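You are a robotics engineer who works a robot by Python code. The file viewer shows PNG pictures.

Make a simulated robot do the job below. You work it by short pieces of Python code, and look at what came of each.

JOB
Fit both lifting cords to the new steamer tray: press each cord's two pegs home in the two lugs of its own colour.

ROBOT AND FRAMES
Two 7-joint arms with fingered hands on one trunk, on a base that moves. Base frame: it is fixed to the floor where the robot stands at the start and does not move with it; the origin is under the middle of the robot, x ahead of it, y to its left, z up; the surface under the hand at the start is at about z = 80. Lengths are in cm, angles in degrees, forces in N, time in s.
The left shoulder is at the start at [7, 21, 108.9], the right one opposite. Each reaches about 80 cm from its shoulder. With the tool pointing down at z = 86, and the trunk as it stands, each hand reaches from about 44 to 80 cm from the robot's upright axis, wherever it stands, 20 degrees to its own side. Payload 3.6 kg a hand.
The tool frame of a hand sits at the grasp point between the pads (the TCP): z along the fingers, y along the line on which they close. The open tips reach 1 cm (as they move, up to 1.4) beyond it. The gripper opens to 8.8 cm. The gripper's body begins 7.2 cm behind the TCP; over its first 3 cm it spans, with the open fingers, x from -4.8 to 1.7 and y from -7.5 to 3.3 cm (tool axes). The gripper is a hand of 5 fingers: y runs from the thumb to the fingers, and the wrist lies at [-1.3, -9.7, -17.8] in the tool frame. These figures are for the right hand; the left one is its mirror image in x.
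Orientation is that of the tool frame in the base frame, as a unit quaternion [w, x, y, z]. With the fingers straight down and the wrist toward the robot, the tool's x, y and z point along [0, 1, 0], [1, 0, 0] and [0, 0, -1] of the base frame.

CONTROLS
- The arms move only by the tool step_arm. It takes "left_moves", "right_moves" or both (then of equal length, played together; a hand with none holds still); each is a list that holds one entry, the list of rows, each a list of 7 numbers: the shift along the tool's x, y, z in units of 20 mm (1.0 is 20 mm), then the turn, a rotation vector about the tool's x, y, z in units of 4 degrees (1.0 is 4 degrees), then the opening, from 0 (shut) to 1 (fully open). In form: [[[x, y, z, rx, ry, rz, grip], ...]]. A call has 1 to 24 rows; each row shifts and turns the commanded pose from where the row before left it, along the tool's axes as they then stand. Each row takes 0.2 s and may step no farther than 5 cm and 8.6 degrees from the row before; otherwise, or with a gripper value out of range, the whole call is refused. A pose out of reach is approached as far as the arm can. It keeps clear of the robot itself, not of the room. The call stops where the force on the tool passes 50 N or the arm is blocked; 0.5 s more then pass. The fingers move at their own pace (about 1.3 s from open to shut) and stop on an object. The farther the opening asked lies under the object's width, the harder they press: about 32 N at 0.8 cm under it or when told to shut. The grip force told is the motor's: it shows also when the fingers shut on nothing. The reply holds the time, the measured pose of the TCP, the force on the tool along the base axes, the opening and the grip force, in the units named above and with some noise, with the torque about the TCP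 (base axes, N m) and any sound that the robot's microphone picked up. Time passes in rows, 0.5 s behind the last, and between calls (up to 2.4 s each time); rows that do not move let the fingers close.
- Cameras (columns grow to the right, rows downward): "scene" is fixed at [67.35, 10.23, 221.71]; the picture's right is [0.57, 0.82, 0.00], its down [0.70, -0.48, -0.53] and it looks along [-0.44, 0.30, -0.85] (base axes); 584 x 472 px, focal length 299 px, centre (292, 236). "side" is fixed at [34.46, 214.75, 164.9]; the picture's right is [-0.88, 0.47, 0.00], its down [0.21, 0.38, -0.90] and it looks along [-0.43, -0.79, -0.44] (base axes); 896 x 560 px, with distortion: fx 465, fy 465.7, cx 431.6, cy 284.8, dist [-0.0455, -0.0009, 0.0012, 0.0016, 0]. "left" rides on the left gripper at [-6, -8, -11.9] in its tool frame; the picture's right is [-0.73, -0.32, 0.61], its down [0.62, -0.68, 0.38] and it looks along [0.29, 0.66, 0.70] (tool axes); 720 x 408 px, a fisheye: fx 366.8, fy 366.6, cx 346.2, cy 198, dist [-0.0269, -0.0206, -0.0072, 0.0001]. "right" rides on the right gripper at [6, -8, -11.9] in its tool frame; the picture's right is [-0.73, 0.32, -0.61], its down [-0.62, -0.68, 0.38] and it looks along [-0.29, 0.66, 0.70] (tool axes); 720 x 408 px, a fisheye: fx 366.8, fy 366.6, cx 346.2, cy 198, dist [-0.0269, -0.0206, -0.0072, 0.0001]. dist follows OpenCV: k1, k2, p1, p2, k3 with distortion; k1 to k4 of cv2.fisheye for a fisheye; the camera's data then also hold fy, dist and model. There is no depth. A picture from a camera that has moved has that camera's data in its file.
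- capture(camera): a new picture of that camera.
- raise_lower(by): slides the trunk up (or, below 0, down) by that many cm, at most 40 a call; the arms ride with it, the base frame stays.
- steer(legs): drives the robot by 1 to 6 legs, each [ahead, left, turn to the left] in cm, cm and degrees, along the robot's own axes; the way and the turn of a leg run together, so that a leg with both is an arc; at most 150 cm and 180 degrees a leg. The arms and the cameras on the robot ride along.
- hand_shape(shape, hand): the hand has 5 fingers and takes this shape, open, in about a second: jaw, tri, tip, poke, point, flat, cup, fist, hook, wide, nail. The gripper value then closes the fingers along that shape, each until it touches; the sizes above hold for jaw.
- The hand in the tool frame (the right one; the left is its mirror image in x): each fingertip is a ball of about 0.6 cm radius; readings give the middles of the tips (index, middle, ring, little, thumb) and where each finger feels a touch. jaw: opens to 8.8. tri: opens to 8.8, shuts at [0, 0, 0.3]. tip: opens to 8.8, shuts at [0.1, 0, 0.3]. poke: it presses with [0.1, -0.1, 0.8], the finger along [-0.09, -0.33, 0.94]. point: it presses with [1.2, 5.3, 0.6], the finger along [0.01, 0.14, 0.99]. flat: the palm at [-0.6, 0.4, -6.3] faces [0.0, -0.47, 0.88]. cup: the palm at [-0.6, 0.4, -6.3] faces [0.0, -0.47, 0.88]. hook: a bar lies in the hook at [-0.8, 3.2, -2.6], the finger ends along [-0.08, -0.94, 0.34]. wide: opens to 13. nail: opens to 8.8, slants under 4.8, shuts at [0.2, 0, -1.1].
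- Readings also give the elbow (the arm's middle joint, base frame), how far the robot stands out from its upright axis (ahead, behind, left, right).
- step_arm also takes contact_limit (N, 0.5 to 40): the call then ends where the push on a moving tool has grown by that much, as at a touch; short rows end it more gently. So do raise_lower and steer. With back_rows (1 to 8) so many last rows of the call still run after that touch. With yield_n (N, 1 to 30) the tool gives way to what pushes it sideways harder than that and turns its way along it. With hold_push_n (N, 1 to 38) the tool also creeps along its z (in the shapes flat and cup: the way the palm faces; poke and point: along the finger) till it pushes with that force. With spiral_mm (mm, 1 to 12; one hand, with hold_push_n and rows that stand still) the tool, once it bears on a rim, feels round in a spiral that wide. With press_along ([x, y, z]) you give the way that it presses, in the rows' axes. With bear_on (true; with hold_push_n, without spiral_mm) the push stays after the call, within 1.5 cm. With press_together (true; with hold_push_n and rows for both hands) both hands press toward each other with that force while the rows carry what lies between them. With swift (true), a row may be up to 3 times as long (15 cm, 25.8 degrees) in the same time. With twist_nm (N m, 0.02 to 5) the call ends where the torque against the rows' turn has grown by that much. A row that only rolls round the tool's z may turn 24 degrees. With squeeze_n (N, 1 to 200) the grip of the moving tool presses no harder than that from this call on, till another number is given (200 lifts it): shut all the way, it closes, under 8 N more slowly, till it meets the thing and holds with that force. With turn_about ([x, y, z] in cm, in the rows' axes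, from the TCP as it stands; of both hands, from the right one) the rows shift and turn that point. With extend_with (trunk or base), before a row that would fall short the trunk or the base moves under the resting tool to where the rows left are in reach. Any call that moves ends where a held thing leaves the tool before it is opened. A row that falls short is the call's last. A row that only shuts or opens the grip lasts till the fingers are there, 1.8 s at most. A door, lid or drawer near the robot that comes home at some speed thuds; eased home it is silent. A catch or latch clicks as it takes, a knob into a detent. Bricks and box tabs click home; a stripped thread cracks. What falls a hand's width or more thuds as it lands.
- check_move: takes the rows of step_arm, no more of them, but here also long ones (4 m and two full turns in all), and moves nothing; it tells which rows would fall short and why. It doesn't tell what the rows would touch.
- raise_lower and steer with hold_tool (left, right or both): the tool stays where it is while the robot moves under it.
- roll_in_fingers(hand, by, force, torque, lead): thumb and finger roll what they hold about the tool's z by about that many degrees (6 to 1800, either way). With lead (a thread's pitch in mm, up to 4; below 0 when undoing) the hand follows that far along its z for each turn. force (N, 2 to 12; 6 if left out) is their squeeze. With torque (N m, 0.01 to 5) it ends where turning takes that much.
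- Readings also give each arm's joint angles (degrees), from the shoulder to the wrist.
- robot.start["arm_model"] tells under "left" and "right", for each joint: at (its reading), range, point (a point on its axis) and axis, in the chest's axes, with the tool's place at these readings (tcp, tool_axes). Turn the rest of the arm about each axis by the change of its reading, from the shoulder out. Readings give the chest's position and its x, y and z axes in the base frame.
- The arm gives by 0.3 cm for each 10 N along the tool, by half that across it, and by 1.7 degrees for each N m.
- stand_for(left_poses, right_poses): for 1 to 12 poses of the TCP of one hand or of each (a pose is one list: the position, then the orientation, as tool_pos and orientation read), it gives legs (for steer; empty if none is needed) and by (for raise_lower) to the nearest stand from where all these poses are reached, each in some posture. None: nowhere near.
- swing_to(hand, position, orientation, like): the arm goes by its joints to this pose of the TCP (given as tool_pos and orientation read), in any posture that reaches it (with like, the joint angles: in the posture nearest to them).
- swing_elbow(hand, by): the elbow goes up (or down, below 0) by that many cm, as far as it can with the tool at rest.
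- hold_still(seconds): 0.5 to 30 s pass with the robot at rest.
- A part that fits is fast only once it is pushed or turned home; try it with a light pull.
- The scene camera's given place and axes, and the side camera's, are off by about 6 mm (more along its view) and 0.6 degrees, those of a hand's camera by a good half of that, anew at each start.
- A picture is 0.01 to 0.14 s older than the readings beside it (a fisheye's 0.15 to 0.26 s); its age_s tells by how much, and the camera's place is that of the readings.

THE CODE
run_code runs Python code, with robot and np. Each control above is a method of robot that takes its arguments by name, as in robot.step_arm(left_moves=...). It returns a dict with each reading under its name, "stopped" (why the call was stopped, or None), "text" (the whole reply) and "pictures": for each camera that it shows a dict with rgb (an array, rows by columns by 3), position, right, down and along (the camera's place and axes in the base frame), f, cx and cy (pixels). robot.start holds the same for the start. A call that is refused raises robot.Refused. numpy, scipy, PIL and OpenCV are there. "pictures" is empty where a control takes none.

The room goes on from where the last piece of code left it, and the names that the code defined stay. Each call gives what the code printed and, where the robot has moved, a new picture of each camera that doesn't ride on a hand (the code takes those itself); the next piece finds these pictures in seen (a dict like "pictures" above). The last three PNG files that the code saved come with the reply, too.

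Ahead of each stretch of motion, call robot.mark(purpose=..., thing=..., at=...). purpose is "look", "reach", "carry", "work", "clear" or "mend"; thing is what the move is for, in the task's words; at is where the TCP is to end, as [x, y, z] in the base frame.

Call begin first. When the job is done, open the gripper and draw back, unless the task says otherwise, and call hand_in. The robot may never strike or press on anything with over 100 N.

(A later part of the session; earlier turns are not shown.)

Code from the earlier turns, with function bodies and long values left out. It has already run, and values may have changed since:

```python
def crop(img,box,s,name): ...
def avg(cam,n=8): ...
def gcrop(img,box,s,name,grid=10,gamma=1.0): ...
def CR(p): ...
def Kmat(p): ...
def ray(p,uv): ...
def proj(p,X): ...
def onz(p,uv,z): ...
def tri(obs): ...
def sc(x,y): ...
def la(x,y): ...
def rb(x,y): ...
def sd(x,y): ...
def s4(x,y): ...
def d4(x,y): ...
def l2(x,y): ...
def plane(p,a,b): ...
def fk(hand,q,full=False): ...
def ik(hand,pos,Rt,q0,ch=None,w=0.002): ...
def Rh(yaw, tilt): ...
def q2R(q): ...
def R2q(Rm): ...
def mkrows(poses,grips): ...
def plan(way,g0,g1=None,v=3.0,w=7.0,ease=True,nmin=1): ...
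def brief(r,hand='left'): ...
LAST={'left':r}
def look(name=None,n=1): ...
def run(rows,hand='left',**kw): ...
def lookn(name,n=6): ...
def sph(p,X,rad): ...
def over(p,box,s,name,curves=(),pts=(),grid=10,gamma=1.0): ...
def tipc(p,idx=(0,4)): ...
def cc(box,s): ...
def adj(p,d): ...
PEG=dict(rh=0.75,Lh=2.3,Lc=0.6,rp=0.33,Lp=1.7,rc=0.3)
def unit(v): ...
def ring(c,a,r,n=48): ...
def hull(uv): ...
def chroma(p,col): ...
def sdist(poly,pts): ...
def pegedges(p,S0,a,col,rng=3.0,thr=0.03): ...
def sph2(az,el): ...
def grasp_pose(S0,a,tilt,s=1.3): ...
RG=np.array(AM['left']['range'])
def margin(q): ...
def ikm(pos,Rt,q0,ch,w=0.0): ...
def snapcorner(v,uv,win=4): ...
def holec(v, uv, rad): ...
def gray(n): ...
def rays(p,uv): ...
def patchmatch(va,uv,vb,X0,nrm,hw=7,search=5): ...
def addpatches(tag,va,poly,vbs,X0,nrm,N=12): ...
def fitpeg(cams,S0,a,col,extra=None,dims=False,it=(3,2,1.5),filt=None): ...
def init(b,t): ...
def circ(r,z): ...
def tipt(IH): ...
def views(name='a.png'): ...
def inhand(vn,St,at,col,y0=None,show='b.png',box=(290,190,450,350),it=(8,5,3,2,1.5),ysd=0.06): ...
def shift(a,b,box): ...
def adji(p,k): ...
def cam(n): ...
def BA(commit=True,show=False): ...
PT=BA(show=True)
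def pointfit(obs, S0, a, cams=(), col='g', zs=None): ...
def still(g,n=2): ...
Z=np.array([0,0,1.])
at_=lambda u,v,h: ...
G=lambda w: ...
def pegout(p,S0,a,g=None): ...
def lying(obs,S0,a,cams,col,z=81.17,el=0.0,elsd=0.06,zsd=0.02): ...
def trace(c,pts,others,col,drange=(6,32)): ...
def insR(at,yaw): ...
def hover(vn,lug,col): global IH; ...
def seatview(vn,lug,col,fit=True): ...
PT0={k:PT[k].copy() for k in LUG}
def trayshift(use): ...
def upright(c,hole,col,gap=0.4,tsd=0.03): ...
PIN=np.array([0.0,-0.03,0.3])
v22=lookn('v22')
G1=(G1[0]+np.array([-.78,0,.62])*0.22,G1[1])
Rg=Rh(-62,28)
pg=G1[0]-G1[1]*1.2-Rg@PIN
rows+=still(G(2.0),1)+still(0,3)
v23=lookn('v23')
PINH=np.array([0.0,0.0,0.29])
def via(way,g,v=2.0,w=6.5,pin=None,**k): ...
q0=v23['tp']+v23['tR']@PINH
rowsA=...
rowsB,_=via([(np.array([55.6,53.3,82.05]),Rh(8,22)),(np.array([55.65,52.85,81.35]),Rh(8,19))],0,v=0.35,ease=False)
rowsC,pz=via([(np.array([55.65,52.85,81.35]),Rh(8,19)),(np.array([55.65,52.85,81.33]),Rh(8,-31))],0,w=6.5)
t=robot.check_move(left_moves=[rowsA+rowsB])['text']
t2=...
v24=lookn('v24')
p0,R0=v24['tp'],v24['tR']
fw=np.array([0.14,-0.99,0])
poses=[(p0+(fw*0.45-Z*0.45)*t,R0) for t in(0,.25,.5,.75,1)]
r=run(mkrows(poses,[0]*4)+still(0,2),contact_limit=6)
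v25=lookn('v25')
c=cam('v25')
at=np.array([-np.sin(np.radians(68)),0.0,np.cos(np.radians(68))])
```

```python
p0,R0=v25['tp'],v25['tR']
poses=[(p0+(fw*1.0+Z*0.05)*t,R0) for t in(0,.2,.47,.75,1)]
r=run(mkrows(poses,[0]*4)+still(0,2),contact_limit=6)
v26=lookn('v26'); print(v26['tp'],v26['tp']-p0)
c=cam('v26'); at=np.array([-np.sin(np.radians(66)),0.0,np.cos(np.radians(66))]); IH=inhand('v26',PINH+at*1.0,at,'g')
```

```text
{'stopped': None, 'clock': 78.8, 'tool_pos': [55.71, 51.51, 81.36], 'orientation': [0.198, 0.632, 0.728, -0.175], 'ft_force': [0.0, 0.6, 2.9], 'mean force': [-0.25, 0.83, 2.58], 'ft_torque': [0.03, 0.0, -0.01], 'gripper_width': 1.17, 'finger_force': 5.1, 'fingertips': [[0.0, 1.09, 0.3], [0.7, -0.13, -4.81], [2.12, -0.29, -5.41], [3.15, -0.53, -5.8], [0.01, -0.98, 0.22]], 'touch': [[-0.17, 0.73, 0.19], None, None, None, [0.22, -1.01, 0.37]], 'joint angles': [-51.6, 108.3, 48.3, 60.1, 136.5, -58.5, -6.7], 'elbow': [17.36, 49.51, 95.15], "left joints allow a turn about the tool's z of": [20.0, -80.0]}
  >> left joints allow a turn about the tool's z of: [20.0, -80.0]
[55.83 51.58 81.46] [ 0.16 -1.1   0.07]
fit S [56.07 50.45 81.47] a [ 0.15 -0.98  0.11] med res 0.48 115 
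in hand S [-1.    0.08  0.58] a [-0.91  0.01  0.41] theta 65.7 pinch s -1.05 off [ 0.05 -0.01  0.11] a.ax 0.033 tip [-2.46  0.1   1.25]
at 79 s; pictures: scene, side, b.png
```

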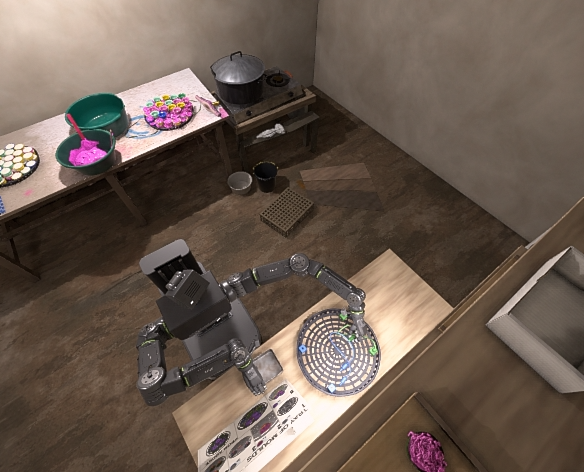

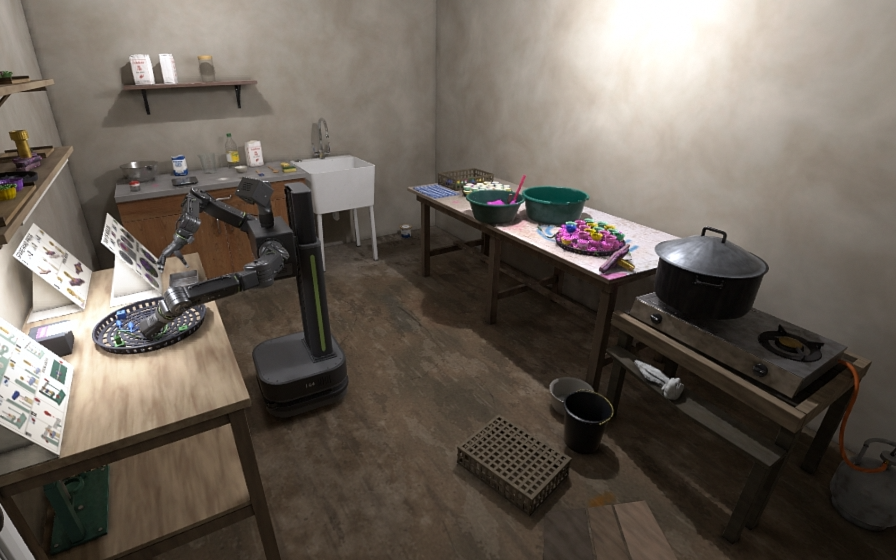

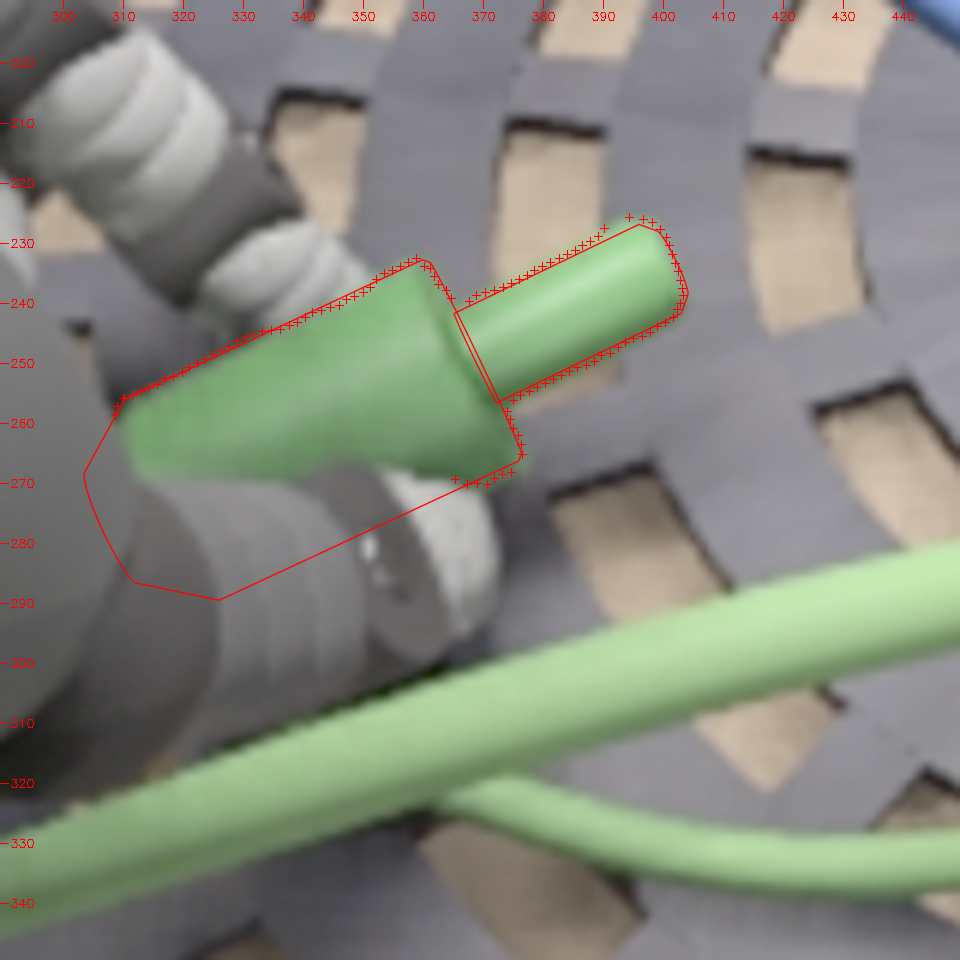

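```python
import inspect
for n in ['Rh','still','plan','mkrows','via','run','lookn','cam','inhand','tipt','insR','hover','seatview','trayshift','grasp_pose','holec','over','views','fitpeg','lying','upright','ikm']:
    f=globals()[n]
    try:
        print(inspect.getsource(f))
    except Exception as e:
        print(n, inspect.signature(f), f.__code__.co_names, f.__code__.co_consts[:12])
print(PT); print(PT0); print(IH)
print(LAST['left'].keys())
```

```text
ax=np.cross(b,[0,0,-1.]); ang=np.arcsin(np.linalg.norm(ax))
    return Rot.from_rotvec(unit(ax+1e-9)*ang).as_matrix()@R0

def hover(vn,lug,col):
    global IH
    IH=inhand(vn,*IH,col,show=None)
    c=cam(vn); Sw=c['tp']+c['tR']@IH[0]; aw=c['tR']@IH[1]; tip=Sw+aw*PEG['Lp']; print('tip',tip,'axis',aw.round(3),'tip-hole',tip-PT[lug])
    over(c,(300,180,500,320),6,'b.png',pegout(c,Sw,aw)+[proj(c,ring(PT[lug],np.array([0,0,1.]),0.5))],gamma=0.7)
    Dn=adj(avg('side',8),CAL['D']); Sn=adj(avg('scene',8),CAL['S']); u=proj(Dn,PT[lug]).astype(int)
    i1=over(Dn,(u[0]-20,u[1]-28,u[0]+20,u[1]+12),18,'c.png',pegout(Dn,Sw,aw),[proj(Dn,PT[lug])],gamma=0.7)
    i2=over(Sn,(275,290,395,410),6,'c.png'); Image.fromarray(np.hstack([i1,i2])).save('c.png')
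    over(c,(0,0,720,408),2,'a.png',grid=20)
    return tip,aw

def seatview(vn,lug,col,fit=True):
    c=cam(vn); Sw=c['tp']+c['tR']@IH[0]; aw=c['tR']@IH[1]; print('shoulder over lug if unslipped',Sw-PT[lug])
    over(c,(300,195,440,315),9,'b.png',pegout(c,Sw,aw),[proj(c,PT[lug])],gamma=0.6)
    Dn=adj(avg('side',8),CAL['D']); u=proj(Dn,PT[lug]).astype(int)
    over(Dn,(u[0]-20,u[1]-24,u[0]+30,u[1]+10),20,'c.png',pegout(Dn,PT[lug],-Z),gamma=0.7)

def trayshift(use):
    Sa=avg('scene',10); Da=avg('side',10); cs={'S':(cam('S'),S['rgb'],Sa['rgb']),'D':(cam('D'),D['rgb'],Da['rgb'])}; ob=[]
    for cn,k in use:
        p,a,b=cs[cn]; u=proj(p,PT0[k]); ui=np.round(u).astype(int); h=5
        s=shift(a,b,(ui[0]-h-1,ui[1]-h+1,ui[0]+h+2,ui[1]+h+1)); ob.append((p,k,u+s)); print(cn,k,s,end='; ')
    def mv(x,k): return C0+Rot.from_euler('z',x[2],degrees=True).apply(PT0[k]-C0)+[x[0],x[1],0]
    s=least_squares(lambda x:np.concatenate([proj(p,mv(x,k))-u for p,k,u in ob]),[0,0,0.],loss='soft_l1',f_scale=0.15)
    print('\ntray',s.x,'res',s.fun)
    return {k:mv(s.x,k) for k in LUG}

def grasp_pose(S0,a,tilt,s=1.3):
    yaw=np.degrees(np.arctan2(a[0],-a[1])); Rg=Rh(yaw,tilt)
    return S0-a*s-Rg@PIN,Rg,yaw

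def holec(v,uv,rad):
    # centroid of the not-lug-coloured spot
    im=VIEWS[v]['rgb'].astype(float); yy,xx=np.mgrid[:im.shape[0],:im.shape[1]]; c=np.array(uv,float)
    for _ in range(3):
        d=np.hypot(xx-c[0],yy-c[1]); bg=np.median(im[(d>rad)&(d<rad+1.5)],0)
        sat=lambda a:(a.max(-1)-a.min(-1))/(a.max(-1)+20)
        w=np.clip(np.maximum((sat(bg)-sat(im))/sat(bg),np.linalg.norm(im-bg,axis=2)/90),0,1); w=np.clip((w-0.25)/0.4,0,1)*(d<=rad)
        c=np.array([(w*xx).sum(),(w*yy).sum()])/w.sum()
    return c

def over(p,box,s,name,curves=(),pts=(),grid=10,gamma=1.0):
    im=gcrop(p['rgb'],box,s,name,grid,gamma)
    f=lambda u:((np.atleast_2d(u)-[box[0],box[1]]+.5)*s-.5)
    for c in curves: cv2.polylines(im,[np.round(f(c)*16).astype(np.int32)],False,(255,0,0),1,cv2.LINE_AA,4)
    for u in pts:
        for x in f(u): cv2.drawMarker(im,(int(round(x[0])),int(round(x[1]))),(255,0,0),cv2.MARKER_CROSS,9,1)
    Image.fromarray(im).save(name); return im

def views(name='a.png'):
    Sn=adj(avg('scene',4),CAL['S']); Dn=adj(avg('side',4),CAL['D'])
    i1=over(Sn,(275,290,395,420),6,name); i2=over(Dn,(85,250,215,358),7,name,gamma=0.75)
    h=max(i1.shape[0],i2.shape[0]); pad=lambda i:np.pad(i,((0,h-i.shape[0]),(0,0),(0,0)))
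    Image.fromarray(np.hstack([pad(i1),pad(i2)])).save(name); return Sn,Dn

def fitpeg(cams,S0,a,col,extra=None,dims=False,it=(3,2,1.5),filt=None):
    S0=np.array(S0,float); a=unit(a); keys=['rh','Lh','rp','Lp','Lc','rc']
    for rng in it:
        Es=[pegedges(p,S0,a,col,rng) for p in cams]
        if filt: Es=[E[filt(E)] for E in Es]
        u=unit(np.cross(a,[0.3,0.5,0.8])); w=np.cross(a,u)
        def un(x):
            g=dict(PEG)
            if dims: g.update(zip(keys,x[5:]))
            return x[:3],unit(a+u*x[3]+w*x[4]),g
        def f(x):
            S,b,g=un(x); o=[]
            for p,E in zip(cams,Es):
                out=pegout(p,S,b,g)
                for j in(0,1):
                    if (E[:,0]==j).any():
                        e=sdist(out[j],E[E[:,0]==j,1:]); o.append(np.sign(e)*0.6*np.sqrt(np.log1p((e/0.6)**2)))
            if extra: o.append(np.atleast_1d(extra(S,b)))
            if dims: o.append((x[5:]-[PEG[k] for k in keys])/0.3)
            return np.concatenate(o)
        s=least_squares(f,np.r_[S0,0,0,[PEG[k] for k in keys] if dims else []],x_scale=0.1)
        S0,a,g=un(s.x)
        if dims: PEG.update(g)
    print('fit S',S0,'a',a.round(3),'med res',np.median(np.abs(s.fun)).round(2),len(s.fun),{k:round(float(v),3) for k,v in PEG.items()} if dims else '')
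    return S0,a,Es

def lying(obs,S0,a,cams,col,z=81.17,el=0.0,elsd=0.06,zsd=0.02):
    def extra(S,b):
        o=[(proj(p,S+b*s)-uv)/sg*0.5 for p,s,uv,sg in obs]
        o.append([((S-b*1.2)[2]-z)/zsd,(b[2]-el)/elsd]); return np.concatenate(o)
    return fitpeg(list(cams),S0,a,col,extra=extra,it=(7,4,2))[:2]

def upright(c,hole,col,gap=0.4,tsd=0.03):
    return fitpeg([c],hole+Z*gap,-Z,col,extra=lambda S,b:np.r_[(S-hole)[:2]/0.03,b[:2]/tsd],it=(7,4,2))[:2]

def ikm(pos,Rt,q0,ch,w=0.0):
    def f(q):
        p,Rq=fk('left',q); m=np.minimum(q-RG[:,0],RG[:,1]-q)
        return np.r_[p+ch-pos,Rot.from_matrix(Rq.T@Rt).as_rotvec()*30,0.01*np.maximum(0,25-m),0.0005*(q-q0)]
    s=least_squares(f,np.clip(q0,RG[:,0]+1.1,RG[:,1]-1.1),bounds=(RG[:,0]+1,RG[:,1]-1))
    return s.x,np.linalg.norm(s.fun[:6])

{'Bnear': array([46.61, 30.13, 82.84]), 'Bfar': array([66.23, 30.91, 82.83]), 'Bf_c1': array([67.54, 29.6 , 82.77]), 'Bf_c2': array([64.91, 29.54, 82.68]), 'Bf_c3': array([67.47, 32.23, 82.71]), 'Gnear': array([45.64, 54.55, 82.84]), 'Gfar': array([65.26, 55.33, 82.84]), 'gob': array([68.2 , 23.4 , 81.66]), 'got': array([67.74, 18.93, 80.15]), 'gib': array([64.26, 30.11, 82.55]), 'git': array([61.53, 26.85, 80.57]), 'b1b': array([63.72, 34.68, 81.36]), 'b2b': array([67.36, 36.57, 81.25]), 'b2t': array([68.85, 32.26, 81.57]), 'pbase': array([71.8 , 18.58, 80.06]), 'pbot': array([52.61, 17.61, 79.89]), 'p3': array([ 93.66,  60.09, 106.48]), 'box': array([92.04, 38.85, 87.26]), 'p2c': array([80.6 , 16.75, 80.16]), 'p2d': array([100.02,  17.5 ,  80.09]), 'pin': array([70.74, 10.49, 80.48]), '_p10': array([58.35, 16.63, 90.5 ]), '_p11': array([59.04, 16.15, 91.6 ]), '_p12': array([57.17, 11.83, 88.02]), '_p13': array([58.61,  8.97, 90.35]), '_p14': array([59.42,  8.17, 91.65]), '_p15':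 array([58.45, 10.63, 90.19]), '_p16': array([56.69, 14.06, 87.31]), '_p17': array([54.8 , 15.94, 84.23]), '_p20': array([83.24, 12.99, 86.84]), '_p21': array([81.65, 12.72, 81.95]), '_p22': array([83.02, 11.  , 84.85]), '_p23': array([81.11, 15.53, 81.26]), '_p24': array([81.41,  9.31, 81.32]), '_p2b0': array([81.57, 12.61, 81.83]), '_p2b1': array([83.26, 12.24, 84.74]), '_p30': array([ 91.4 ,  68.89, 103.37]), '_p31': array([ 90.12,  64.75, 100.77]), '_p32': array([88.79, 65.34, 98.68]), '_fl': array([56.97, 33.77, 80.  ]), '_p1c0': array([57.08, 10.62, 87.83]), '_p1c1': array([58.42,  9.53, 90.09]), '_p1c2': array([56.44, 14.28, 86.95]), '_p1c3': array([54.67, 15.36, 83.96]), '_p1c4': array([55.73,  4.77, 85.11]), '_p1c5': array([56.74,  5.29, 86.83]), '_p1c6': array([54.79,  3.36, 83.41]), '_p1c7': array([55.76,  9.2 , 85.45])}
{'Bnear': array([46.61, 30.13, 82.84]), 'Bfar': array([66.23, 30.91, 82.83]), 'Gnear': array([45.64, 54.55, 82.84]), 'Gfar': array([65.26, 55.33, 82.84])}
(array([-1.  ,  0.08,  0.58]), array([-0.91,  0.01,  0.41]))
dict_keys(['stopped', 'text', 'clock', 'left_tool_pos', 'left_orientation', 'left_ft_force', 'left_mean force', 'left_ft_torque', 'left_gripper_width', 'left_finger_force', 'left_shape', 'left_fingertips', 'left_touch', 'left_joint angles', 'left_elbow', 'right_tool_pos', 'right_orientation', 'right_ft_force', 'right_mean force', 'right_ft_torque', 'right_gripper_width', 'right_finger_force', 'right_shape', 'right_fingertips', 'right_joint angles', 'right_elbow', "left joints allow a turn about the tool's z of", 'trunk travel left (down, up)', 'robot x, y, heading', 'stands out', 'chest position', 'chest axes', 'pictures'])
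at 79 s; pictures: none, as the robot has not moved
```

```python
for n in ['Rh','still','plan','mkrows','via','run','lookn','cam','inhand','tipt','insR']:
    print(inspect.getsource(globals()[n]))
Sn,Dn=views('a.png')
v=lookn('v27'); over(cam('v27'),(0,0,720,408),2,'b.png',grid=20)
print(LAST['text'])
```

```text
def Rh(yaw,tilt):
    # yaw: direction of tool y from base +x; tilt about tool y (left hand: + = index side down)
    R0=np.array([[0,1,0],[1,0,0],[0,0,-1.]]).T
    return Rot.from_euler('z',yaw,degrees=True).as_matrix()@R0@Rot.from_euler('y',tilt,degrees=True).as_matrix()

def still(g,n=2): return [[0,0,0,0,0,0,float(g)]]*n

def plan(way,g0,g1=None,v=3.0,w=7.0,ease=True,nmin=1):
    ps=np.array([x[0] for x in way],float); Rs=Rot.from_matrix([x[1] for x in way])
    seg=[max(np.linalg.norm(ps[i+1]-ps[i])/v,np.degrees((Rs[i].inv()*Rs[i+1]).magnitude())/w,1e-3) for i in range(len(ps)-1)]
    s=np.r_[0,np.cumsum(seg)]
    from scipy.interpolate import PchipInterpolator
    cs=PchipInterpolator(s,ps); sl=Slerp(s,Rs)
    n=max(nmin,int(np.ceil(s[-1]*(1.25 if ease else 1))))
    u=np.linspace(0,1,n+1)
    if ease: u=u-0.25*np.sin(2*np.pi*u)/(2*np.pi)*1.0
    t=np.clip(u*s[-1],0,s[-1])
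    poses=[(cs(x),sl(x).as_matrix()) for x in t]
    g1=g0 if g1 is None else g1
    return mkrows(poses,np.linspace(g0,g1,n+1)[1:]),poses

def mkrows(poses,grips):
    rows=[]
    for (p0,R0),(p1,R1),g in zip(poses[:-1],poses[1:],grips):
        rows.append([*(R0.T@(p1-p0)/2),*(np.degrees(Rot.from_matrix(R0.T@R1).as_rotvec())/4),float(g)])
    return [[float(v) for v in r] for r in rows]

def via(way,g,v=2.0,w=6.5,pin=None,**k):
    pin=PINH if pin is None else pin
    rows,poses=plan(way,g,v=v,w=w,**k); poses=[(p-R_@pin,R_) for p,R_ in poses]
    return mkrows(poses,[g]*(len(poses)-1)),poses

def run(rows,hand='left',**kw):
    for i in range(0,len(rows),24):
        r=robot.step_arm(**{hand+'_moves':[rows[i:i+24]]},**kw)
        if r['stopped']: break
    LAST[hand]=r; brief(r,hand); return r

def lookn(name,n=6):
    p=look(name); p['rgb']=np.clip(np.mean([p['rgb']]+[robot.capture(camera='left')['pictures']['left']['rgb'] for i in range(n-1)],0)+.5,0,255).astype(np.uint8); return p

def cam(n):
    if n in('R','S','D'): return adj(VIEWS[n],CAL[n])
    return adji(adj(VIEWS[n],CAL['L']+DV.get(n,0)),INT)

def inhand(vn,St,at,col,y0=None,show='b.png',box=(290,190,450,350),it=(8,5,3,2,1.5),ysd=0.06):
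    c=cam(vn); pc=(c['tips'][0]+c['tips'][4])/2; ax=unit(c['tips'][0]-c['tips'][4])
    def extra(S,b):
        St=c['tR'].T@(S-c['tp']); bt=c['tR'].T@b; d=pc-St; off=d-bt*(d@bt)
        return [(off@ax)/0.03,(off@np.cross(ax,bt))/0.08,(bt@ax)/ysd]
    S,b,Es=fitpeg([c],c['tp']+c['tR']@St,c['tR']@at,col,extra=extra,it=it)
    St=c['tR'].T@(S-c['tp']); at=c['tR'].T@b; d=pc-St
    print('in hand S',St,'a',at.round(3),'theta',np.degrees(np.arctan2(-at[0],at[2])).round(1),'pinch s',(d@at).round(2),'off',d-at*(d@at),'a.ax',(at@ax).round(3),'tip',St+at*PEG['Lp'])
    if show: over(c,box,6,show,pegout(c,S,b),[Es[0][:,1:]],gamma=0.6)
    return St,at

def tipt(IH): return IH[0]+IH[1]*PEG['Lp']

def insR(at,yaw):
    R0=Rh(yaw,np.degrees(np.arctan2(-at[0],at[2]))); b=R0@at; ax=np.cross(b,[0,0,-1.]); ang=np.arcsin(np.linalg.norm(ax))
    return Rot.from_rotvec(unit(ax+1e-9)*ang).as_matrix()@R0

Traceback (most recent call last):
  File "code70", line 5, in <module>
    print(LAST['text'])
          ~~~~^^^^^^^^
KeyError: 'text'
at 79 s; pictures: a.png, b.png
```

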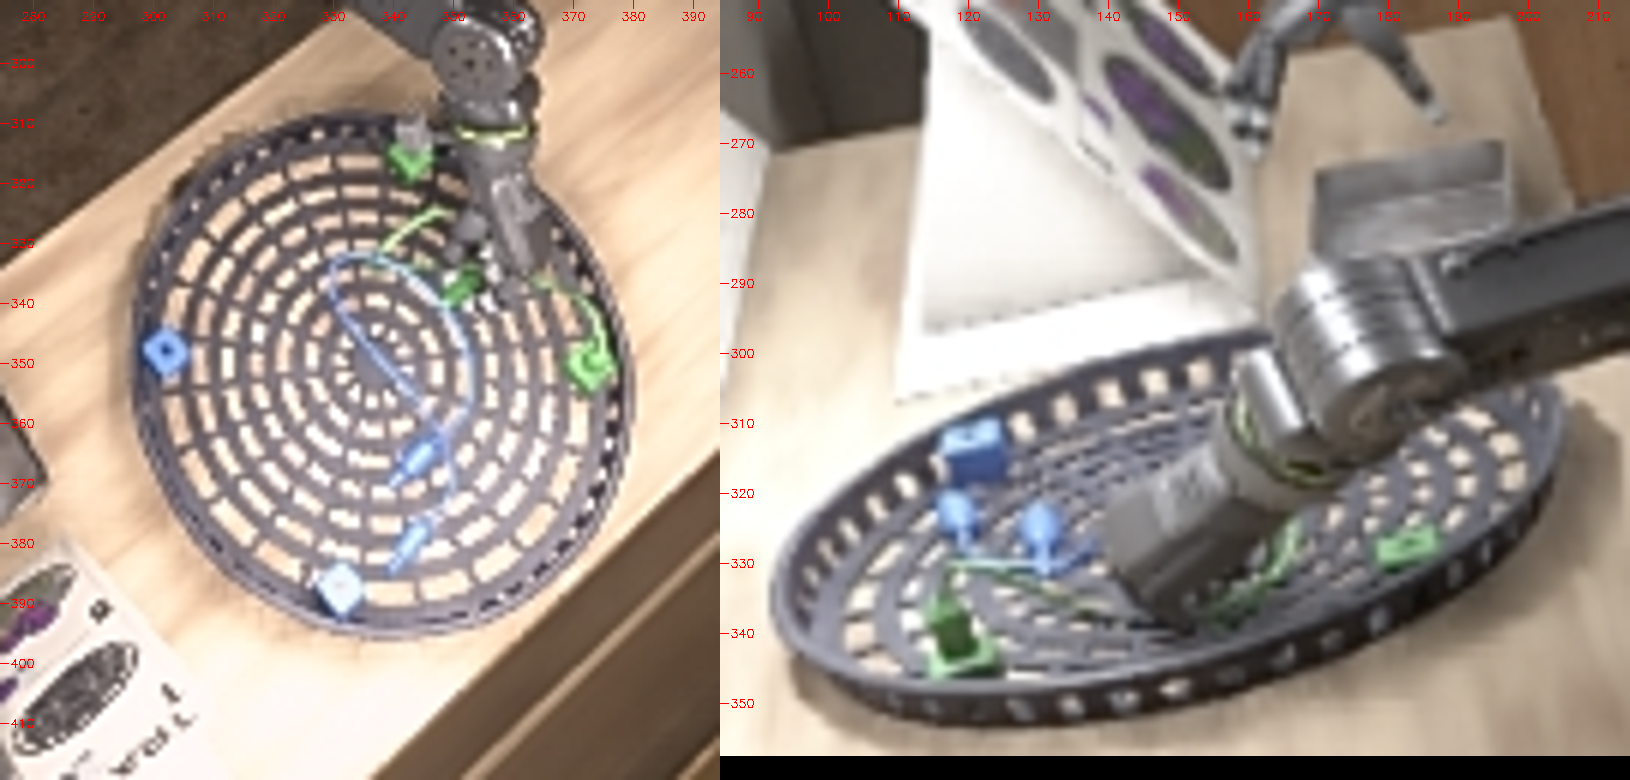

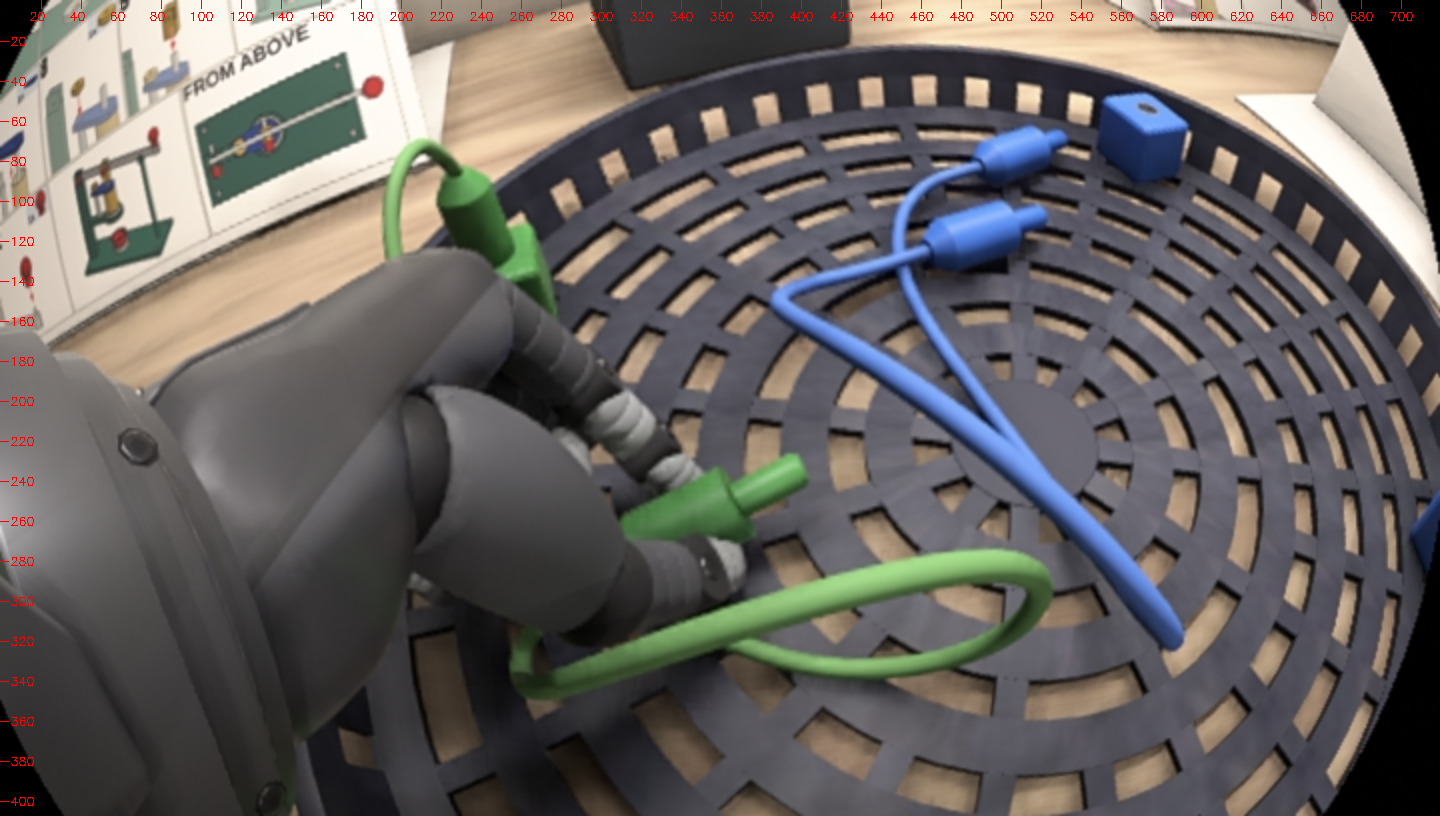

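```python
PL=trayshift([('S','Bnear'),('S','Bfar'),('D','Bfar'),('D','Gnear')])
print({k:v.round(2) for k,v in PL.items()})
c=cam('v27'); uv=holec('v27',(573,54),6); print(uv,onz(c,uv,82.84))
IH=inhand('v27',*IH,'g' if 'g' in inspect.getsource(pegedges) and False else COL if 'COL' in globals() else 'g',show='b.png',box=(290,190,450,320)) if False else IH
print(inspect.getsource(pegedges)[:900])
print(LAST['left']['text'])
```

```text
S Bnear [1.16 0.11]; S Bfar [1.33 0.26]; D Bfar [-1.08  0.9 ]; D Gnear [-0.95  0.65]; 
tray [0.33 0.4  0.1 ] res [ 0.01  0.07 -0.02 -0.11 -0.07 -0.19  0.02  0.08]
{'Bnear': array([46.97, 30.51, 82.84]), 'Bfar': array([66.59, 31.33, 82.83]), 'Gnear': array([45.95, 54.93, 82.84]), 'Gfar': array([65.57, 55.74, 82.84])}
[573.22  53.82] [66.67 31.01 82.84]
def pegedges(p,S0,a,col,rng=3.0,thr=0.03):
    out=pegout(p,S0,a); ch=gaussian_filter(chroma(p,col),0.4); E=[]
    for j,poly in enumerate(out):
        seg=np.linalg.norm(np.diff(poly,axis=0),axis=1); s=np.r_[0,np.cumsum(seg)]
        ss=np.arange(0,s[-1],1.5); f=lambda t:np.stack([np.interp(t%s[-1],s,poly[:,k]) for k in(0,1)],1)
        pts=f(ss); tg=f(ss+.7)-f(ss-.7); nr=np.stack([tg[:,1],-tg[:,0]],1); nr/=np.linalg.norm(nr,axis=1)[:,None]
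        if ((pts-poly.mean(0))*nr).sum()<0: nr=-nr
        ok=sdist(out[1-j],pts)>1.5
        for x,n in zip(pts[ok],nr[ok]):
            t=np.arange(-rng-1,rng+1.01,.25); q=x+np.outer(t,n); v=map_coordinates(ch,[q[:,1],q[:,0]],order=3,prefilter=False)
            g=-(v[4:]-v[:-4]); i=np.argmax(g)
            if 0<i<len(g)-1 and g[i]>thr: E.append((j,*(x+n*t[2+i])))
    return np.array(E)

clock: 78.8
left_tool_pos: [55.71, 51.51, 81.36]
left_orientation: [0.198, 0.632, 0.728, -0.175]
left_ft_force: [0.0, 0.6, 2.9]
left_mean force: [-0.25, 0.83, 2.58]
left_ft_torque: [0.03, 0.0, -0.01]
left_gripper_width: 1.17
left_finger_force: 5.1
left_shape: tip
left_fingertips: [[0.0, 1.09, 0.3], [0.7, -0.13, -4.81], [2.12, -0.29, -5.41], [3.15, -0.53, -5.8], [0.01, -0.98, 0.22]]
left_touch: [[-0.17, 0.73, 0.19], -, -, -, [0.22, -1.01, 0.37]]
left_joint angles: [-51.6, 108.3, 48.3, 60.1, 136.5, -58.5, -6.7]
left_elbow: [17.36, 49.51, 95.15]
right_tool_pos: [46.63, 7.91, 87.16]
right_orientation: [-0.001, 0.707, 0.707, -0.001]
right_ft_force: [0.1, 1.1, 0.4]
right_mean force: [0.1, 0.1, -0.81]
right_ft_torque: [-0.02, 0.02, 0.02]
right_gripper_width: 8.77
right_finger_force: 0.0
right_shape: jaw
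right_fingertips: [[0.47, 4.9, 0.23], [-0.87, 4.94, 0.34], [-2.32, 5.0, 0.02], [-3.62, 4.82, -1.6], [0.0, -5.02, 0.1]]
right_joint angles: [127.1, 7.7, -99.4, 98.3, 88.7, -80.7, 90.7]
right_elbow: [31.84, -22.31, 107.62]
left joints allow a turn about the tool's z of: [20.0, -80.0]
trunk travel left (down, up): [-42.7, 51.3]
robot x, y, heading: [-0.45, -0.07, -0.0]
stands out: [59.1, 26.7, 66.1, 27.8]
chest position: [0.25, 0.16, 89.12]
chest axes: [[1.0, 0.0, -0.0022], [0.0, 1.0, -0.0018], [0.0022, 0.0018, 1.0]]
at 79 s; pictures: none, as the robot has not moved
```

```python
for k in PL: PT[k]=PL[k].copy()
c=cam('v27'); p0=c['tp']; R0=c['tR']; print(p0,PINH)
P0=p0+R0@PINH
for yaw in(-10,-20,-30,-40):
    Ri=insR(IH[1],yaw); tipw=PT['Gnear']+Z*1.3; ph=tipw-Ri@tipt(IH); Ph=ph+Ri@PINH
    way=[(P0,R0),(P0+[0,0,2.5],Rh(7,-27)),(np.array([52,53,88.5]),Rh(yaw/2,20)),(Ph+Z*1.0,Rh(yaw,62)),(Ph,Ri),(Ph-Z*2.9,Ri),(Ph-Z*2.9,Rh(yaw,25)),(Ph-Z*0.9,Rh(yaw,25))]
    rows,poses=via(way,0,v=3,w=8,ease=False)
    rr=[]
    t=robot.check_move(left_moves=[rows[:24]])['text'] if len(rows)<=24 else None
    if t is None:
        ps=[(p-R_@PINH,R_) for p,R_ in way]; t=robot.check_move(left_moves=[mkrows(ps,[0]*7)])['text']
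    print(yaw,len(rows),'cam',(ph-Z*2.9+Ri@[-6,-8,-11.9]).round(1),'wrist',(ph-Z*2.9+Ri@[1.3,-9.7,-17.8]).round(1),t[:300])
    print('   ',ikm(ph-Z*2.9,Ri,np.array(LAST['left']['left_joint angles']),np.array(LAST['left']['chest position']))[0].round(0))
print(RG.T)
```

```text
[55.83 51.58 81.46] [0.   0.   0.29]
-10 20 cam [35.7 43.1 83.5] wrist [33.7 41.  92.6] every row is in reach
left fingertips at the last pose, as now bent (base frame): [[47.0, 54.9, 85.7], [45.4, 53.6, 90.7], [45.5, 54.6, 91.8], [45.4, 55.4, 92.6], [44.9, 55.2, 85.8]]
    [  7. 121. -21. 123.  28. -56.  33.]
-20 20 cam [33.8 45.1 83.5] wrist [31.5 43.4 92.6] every row is in reach
left fingertips at the last pose, as now bent (base frame): [[47.0, 54.7, 85.7], [45.2, 53.7, 90.7], [45.5, 54.7, 91.8], [45.5, 55.5, 92.6], [45.0, 55.3, 85.8]]
    [ 21. 119. -33. 124.  24. -44.  27.]
-30 21 cam [32.2 47.3 83.5] wrist [29.7 46.1 92.6] every row is in reach
left fingertips at the last pose, as now bent (base frame): [[46.9, 54.5, 85.7], [45.0, 53.9, 90.6], [45.4, 54.8, 91.8], [45.6, 55.6, 92.5], [45.1, 55.5, 85.8]]
    [ 33. 118. -44. 122.  24. -30.  18.]
-40 21 cam [31.1 49.8 83.5] wrist [28.4 49.  92.6] every row is in reach
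left fingertips at the last pose, as now bent (base frame): [[46.8, 54.4, 85.7], [44.8, 54.1, 90.6], [45.4, 54.9, 91.8], [45.7, 55.6, 92.6], [45.2, 55.7, 85.8]]
    [-41.  66.  62. 119.  58. -48. -51.]
[[ -66.  -23. -147.    2. -164.  -81. -172.]
 [ 170.  147.  147.  144.  164.   81.  172.]]
at 79 s; pictures: scene, side
```

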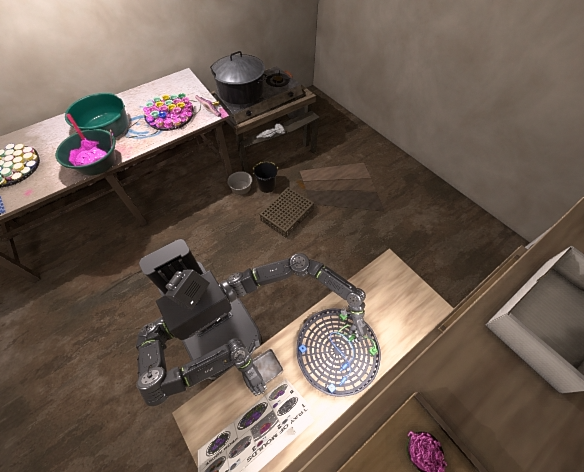

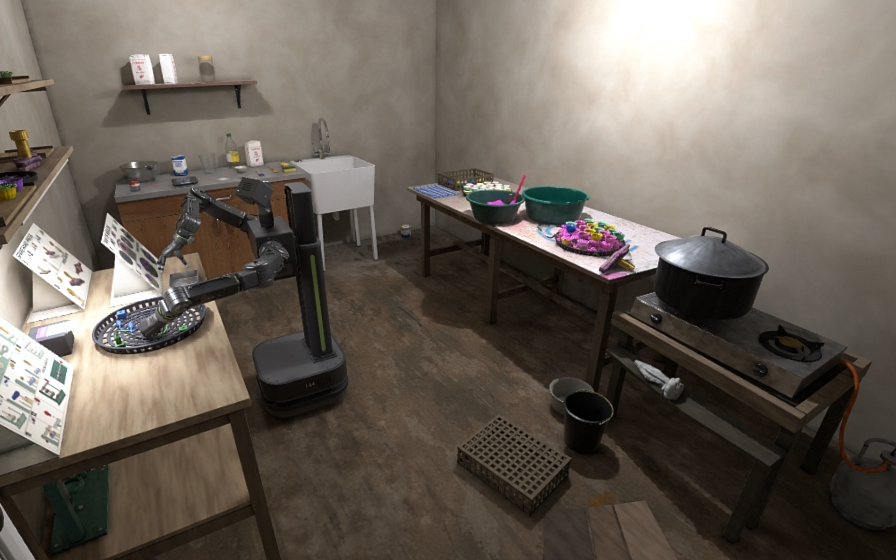

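```python
yaw=-22
Ri=insR(IH[1],yaw); ph=PT['Gnear']+Z*1.3-Ri@tipt(IH); Ph=ph+Ri@PINH
way=[(P0,R0),(P0+[0,0,2.5],Rh(7,-27)),(np.array([53.5,52.5,88.0]),Rh(-5,5)),(np.array([50.5,53.5,90.0]),Rh(-14,35))]
rows,poses=via(way,0,v=2.0,w=6.5)
t=robot.check_move(left_moves=[rows])['text']; print(len(rows),t[:80]); assert t.startswith('every')
robot.mark(purpose='carry',thing='second peg of the green cord',at=[float(x) for x in ph])
r=run(still(0,2)+rows+still(0,1),squeeze_n=12)
v=lookn('v28'); over(cam('v28'),(0,0,720,408),2,'b.png',grid=20)
views('a.png')
IH=inhand('v28',*IH,'g',show='c.png',box=(290,190,450,320))
```

```text
15 every row is in reach
left fingertips at the last pose, as now bent (base frame)
{'stopped': None, 'clock': 82.9, 'tool_pos': [50.39, 53.29, 90.11], 'orientation': [-0.182, 0.753, 0.588, 0.234], 'ft_force': [0.7, 0.2, 0.1], 'ft_torque': [-0.05, 0.04, 0.02], 'gripper_width': 0.46, 'finger_force': 8.7, 'fingertips': [[-0.2, 0.42, 0.19], [0.74, -0.2, -4.84], [2.1, -0.4, -5.52], [3.08, -0.51, -5.92], [-0.06, -0.61, 0.18]], 'touch': [[0.06, 0.87, -1.42], [0.39, 0.34, -2.69], None, None, [0.0, -0.67, -1.78]], 'joint angles': [-15.3, 101.3, 35.7, 97.2, 74.5, -68.5, -10.6], 'elbow': [11.61, 51.06, 95.91], "left joints allow a turn about the tool's z of": [70.0, -90.0]}
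  >> left joints allow a turn about the tool's z of: [70.0, -90.0]
fit S [50.04 52.47 89.15] a [-0.31 -0.8  -0.52] med res 0.59 38 
in hand S [-1.28 -0.25  0.27] a [-0.99 -0.1  -0.05] theta 92.7 pinch s -1.16 off [ 0.    0.04 -0.14] a.ax 0.029 tip [-2.88 -0.42  0.2 ]
at 85 s; pictures: scene, side, b.png, a.png, c.png
```

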